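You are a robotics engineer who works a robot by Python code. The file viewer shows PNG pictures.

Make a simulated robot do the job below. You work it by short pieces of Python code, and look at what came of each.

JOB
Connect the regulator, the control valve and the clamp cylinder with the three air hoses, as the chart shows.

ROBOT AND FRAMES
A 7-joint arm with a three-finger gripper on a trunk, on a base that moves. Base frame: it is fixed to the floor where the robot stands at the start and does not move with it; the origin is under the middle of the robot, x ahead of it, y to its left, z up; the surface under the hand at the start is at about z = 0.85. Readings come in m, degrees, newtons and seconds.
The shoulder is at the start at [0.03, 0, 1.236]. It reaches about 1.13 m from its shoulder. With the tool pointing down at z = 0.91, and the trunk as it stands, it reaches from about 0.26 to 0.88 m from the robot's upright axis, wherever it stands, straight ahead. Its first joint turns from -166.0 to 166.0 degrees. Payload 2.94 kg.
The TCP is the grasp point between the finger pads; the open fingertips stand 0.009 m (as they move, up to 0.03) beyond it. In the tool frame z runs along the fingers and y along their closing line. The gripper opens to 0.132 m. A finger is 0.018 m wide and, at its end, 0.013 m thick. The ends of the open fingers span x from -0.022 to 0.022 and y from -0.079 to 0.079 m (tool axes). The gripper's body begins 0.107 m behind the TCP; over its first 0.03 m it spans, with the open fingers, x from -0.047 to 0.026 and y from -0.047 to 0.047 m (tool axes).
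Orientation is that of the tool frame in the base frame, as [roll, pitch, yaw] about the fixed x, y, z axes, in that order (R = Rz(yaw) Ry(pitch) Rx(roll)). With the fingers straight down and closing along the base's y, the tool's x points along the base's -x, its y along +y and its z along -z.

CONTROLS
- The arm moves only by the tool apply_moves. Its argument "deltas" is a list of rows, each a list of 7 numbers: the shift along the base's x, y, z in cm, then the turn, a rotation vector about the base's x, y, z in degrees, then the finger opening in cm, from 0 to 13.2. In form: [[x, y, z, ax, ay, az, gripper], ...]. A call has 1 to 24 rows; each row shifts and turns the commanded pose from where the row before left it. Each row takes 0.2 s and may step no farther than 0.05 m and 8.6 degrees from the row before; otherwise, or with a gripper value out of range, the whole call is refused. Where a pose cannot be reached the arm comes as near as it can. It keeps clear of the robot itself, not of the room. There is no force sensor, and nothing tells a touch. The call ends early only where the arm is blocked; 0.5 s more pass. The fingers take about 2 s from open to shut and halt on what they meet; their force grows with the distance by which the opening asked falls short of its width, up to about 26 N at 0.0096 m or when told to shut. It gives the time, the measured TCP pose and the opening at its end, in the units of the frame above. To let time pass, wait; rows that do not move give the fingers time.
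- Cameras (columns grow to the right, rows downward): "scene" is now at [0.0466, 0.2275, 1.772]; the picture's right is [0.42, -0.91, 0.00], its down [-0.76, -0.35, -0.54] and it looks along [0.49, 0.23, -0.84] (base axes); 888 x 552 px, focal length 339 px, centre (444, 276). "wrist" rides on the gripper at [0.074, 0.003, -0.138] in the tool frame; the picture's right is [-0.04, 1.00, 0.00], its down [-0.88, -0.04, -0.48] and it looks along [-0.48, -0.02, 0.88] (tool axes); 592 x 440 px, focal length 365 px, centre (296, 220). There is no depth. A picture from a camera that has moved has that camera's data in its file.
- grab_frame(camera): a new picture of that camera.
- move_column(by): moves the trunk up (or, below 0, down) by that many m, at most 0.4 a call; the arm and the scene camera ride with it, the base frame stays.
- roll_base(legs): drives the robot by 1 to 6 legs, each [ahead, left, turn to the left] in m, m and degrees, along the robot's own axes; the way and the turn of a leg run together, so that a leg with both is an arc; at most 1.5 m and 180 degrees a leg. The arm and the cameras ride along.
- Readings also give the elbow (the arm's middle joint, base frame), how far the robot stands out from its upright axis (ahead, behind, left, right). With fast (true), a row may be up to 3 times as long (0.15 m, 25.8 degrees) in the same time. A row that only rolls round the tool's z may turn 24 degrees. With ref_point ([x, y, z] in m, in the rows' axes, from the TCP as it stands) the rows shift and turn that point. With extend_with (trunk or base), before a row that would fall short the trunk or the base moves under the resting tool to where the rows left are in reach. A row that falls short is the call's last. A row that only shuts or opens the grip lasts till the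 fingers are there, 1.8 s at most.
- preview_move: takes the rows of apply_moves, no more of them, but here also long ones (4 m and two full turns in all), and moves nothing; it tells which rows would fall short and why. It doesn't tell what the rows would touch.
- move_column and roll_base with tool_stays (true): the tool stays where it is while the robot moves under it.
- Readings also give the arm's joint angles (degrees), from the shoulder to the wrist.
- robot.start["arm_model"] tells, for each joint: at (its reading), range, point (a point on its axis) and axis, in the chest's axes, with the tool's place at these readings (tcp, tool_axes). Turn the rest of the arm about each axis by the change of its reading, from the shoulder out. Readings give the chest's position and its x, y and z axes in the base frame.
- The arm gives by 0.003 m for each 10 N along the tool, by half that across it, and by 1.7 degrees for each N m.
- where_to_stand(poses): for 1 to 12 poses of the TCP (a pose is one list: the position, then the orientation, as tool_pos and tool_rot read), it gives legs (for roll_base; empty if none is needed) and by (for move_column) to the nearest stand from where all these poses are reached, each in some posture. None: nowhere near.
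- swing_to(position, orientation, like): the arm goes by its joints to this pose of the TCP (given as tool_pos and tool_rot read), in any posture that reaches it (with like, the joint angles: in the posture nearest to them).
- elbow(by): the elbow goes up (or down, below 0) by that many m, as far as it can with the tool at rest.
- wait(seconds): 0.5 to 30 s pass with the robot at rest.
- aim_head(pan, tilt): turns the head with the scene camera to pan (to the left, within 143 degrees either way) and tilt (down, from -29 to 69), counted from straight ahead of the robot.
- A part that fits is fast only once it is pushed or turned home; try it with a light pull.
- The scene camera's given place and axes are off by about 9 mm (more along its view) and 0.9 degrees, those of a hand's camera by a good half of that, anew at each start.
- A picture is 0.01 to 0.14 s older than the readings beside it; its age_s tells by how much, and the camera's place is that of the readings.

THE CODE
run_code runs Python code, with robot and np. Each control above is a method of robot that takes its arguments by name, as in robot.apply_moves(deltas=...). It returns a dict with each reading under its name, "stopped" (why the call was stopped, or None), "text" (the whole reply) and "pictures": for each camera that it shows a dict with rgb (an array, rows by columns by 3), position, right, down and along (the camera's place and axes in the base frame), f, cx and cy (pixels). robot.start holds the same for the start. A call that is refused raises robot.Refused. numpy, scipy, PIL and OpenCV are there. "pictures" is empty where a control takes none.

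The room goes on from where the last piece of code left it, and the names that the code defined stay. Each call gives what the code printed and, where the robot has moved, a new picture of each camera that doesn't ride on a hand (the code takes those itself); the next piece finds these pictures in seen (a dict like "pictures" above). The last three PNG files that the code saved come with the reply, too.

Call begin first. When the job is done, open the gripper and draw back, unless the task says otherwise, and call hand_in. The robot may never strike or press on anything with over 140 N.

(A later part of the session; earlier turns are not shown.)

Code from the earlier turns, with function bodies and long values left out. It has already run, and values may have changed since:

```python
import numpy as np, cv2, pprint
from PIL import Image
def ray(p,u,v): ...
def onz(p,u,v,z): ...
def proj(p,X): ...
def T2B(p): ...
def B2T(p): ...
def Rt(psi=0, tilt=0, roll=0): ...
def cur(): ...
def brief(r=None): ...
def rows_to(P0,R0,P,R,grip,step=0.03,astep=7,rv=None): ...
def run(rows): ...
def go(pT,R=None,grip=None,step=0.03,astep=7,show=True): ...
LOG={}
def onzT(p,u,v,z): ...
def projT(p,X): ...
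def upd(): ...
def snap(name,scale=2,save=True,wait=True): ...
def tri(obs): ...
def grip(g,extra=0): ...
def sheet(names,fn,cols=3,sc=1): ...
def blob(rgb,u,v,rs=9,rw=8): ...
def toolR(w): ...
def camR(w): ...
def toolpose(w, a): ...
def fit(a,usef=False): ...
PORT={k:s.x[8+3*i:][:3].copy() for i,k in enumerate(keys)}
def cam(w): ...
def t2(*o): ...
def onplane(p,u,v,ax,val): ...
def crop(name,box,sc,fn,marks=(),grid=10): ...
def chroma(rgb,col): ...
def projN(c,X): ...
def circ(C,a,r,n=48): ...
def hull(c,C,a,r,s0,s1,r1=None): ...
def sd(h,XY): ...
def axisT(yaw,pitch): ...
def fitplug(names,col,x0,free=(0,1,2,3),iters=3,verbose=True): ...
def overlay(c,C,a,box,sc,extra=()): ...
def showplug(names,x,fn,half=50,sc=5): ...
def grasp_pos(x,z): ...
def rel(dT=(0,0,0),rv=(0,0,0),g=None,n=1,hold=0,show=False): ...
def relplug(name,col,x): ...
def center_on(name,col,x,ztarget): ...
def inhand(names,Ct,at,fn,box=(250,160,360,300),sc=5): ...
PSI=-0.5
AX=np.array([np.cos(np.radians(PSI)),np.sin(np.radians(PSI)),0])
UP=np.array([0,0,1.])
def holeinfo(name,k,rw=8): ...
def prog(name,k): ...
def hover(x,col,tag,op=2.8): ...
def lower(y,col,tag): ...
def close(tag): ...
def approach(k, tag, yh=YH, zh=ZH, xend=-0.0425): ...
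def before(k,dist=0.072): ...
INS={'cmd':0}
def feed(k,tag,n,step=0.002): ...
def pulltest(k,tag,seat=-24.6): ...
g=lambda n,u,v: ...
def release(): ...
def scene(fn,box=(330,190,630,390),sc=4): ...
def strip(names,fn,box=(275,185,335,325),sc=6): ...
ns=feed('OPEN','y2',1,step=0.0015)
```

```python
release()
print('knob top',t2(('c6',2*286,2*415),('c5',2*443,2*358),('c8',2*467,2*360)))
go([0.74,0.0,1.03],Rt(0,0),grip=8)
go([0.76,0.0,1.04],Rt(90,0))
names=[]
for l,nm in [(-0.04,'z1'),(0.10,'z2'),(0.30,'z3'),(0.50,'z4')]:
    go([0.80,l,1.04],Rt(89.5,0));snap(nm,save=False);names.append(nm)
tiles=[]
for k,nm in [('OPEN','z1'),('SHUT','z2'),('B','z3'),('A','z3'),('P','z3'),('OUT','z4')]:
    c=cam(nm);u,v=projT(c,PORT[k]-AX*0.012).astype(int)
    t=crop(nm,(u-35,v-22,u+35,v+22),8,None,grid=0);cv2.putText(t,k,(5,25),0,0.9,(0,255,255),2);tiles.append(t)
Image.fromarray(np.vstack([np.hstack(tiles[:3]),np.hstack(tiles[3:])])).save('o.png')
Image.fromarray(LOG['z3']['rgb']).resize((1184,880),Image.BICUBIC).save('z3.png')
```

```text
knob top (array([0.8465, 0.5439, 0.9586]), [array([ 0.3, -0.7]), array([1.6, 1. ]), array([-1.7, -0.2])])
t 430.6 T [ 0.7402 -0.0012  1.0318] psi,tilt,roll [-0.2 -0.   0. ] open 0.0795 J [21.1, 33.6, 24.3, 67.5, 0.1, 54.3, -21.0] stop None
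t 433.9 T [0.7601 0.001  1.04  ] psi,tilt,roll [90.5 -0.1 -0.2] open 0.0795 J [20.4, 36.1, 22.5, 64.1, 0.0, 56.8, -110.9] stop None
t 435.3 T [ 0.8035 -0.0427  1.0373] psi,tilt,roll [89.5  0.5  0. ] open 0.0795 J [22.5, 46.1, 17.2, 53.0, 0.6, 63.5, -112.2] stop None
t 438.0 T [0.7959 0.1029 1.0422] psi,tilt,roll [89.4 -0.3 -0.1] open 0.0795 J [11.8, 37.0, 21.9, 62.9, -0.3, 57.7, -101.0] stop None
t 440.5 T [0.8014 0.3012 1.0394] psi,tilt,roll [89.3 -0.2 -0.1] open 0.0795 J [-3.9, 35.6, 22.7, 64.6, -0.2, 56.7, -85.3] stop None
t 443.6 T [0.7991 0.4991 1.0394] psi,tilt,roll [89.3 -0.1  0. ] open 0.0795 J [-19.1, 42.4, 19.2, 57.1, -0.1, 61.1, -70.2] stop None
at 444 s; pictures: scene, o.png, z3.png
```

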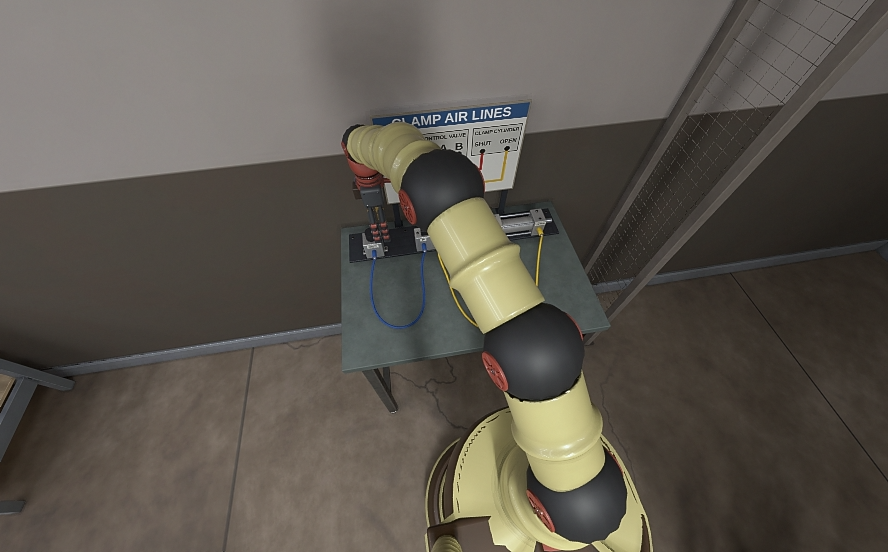

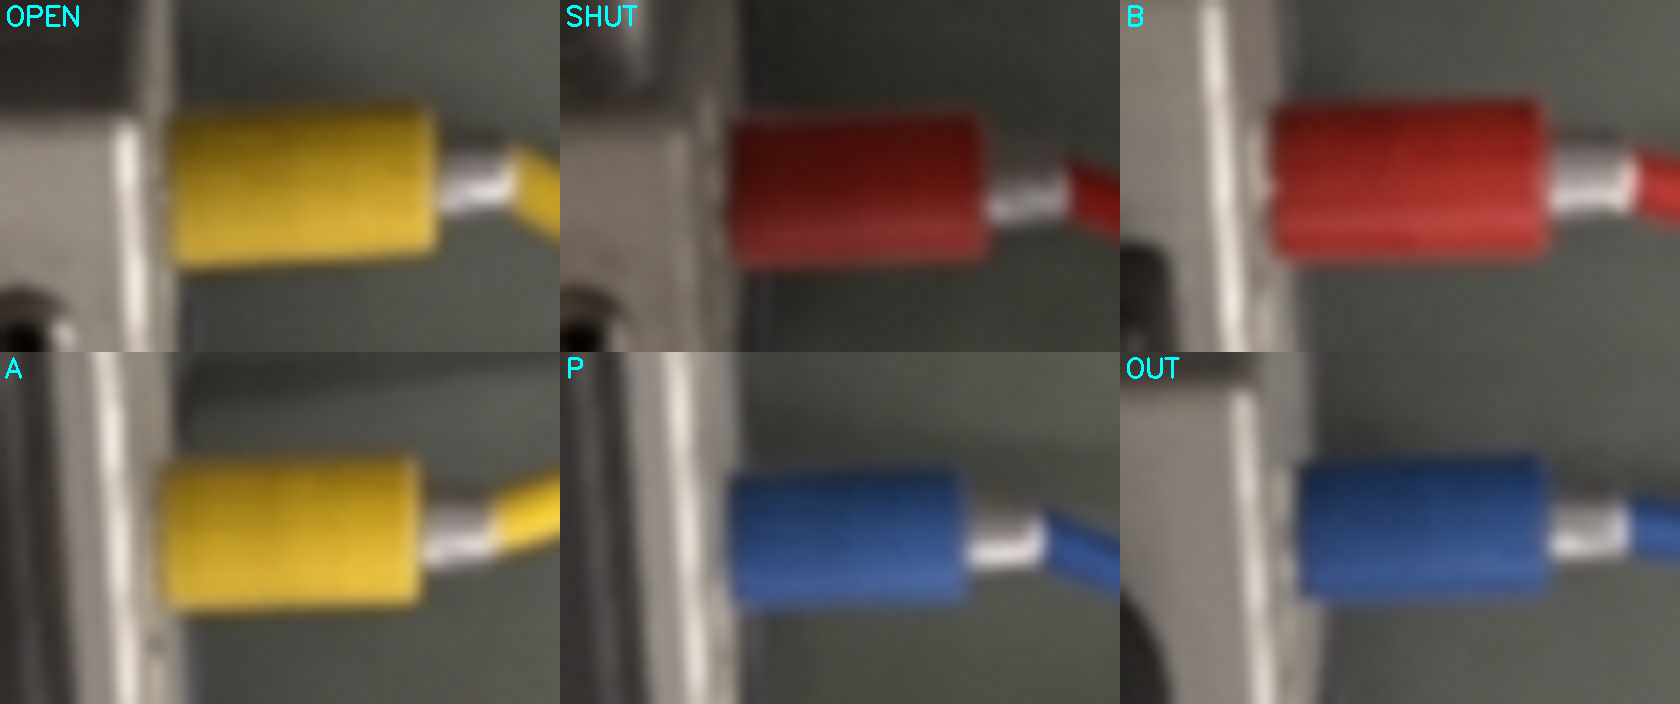

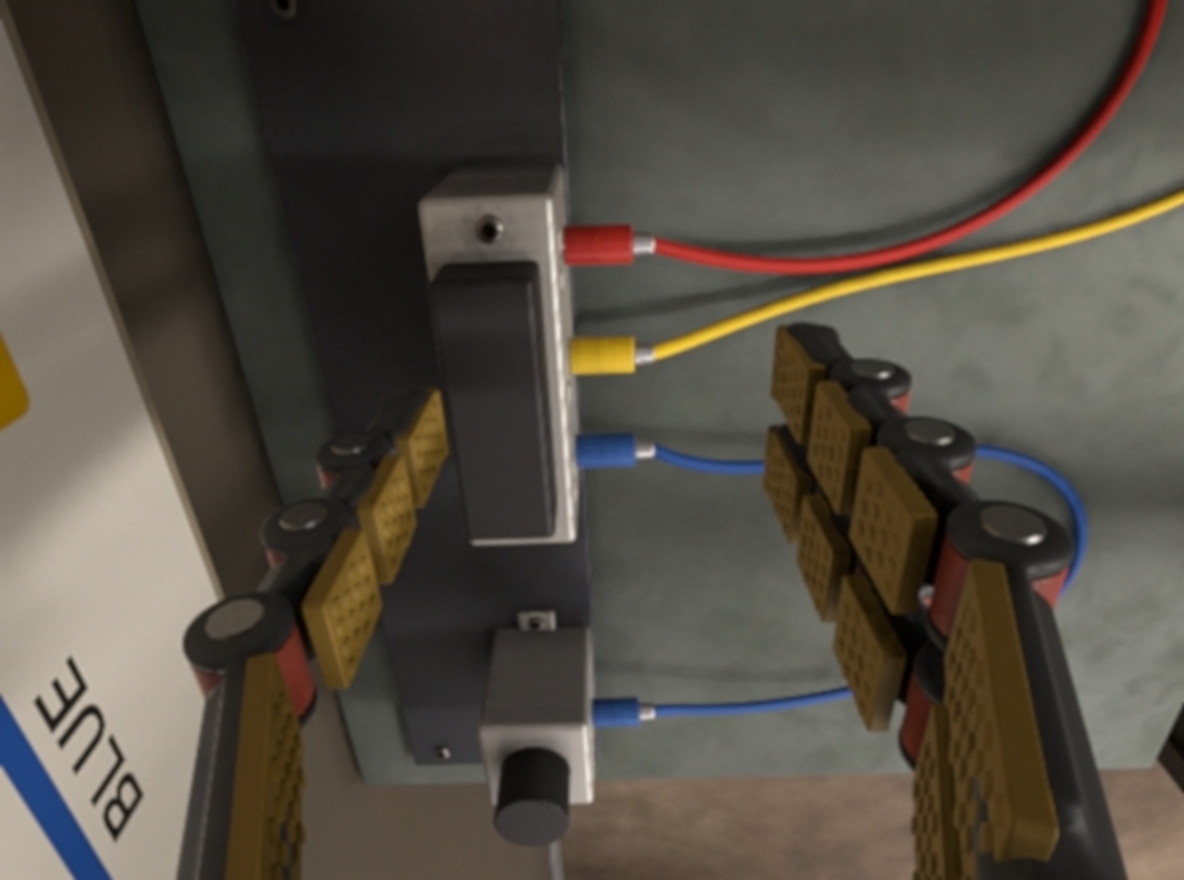

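```python
for k,nm,col in [('OPEN','z1','y'),('SHUT','z2','r'),('B','z3','r'),('A','z3','y'),('P','z3','b'),('OUT','z4','b')]:
    C=PORT[k]-AX*0.0126
    x=fitplug([nm],col,[*C,PSI],(0,1,3),3,verbose=False)
    print(k,'gap mm',round((C[0]-x[0])*1000,2),'side',round((x[1]-C[1])*1000,2),'yaw',round(x[3],1))
go([0.66,0.45,1.10],Rt(45,0))
go([0.55,0.25,1.16],Rt(0,-10),grip=13.2);snap('fin')
```

```text
OPEN gap mm 1.35 side 0.57 yaw 0.8
SHUT gap mm 0.27 side 1.58 yaw -0.6
B gap mm -0.13 side 0.39 yaw -1.5
A gap mm -0.15 side 0.81 yaw -1.2
P gap mm 0.42 side 0.91 yaw -0.5
OUT gap mm 1.68 side -0.03 yaw -0.7
t 446.0 T [0.6599 0.4485 1.1003] psi,tilt,roll [45.3  0.2 -0.3] open 0.0795 J [-18.9, 16.1, 27.7, 83.1, -0.1, 52.5, -26.2] stop None
t 448.2 T [0.5518 0.2516 1.1601] psi,tilt,roll [-0.1 -9.9  0.1] open 0.1321 J [0.3, 1.5, 27.6, 97.2, 0.1, 63.3, -0.3] stop None
at 449 s; pictures: scene, fin.png
```

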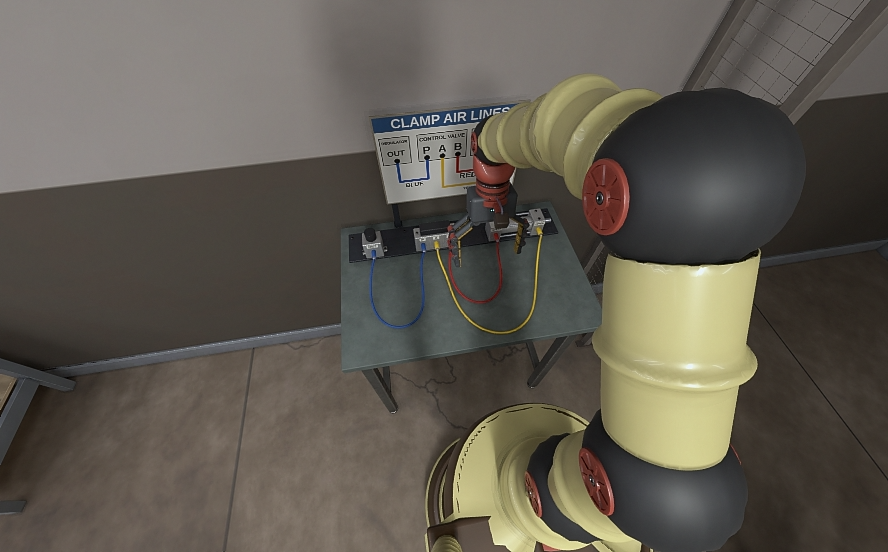

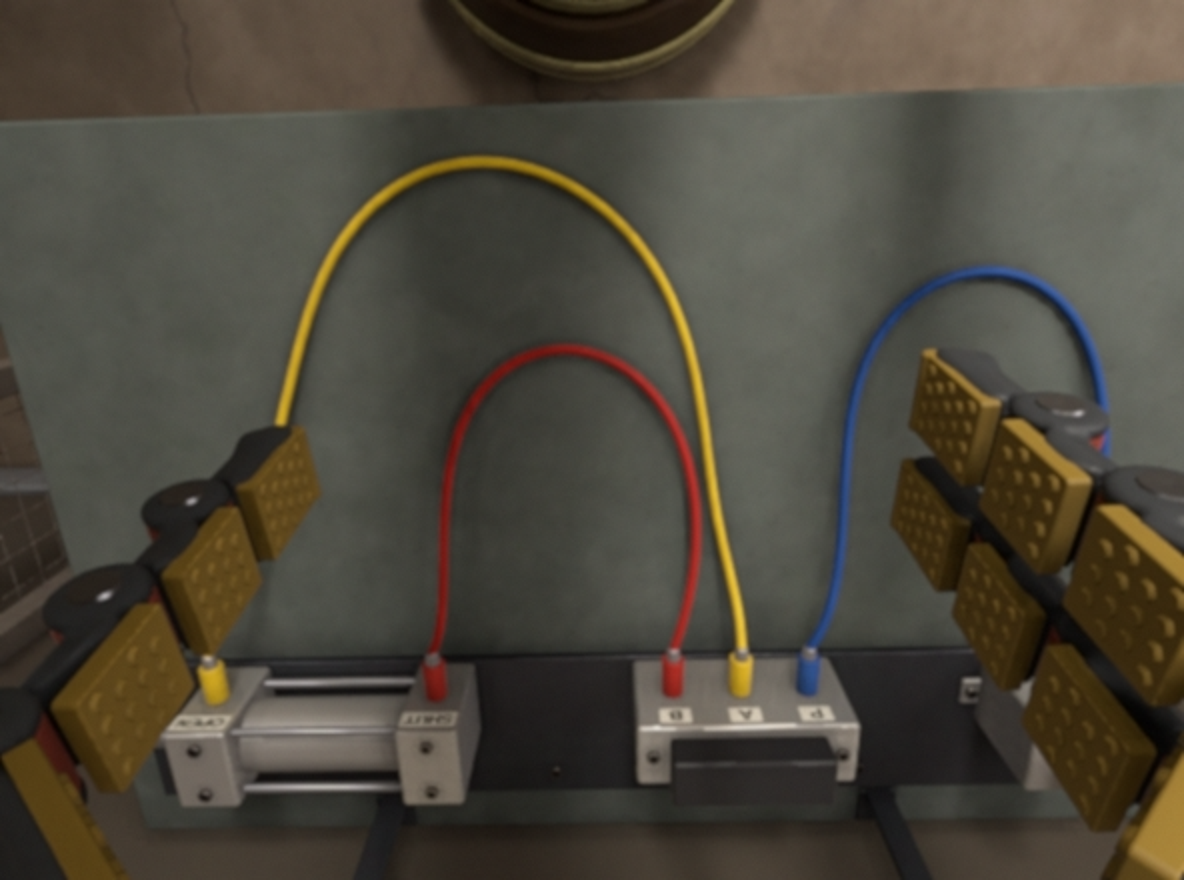

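Request:
hand_in()

```text
Handed in.
```

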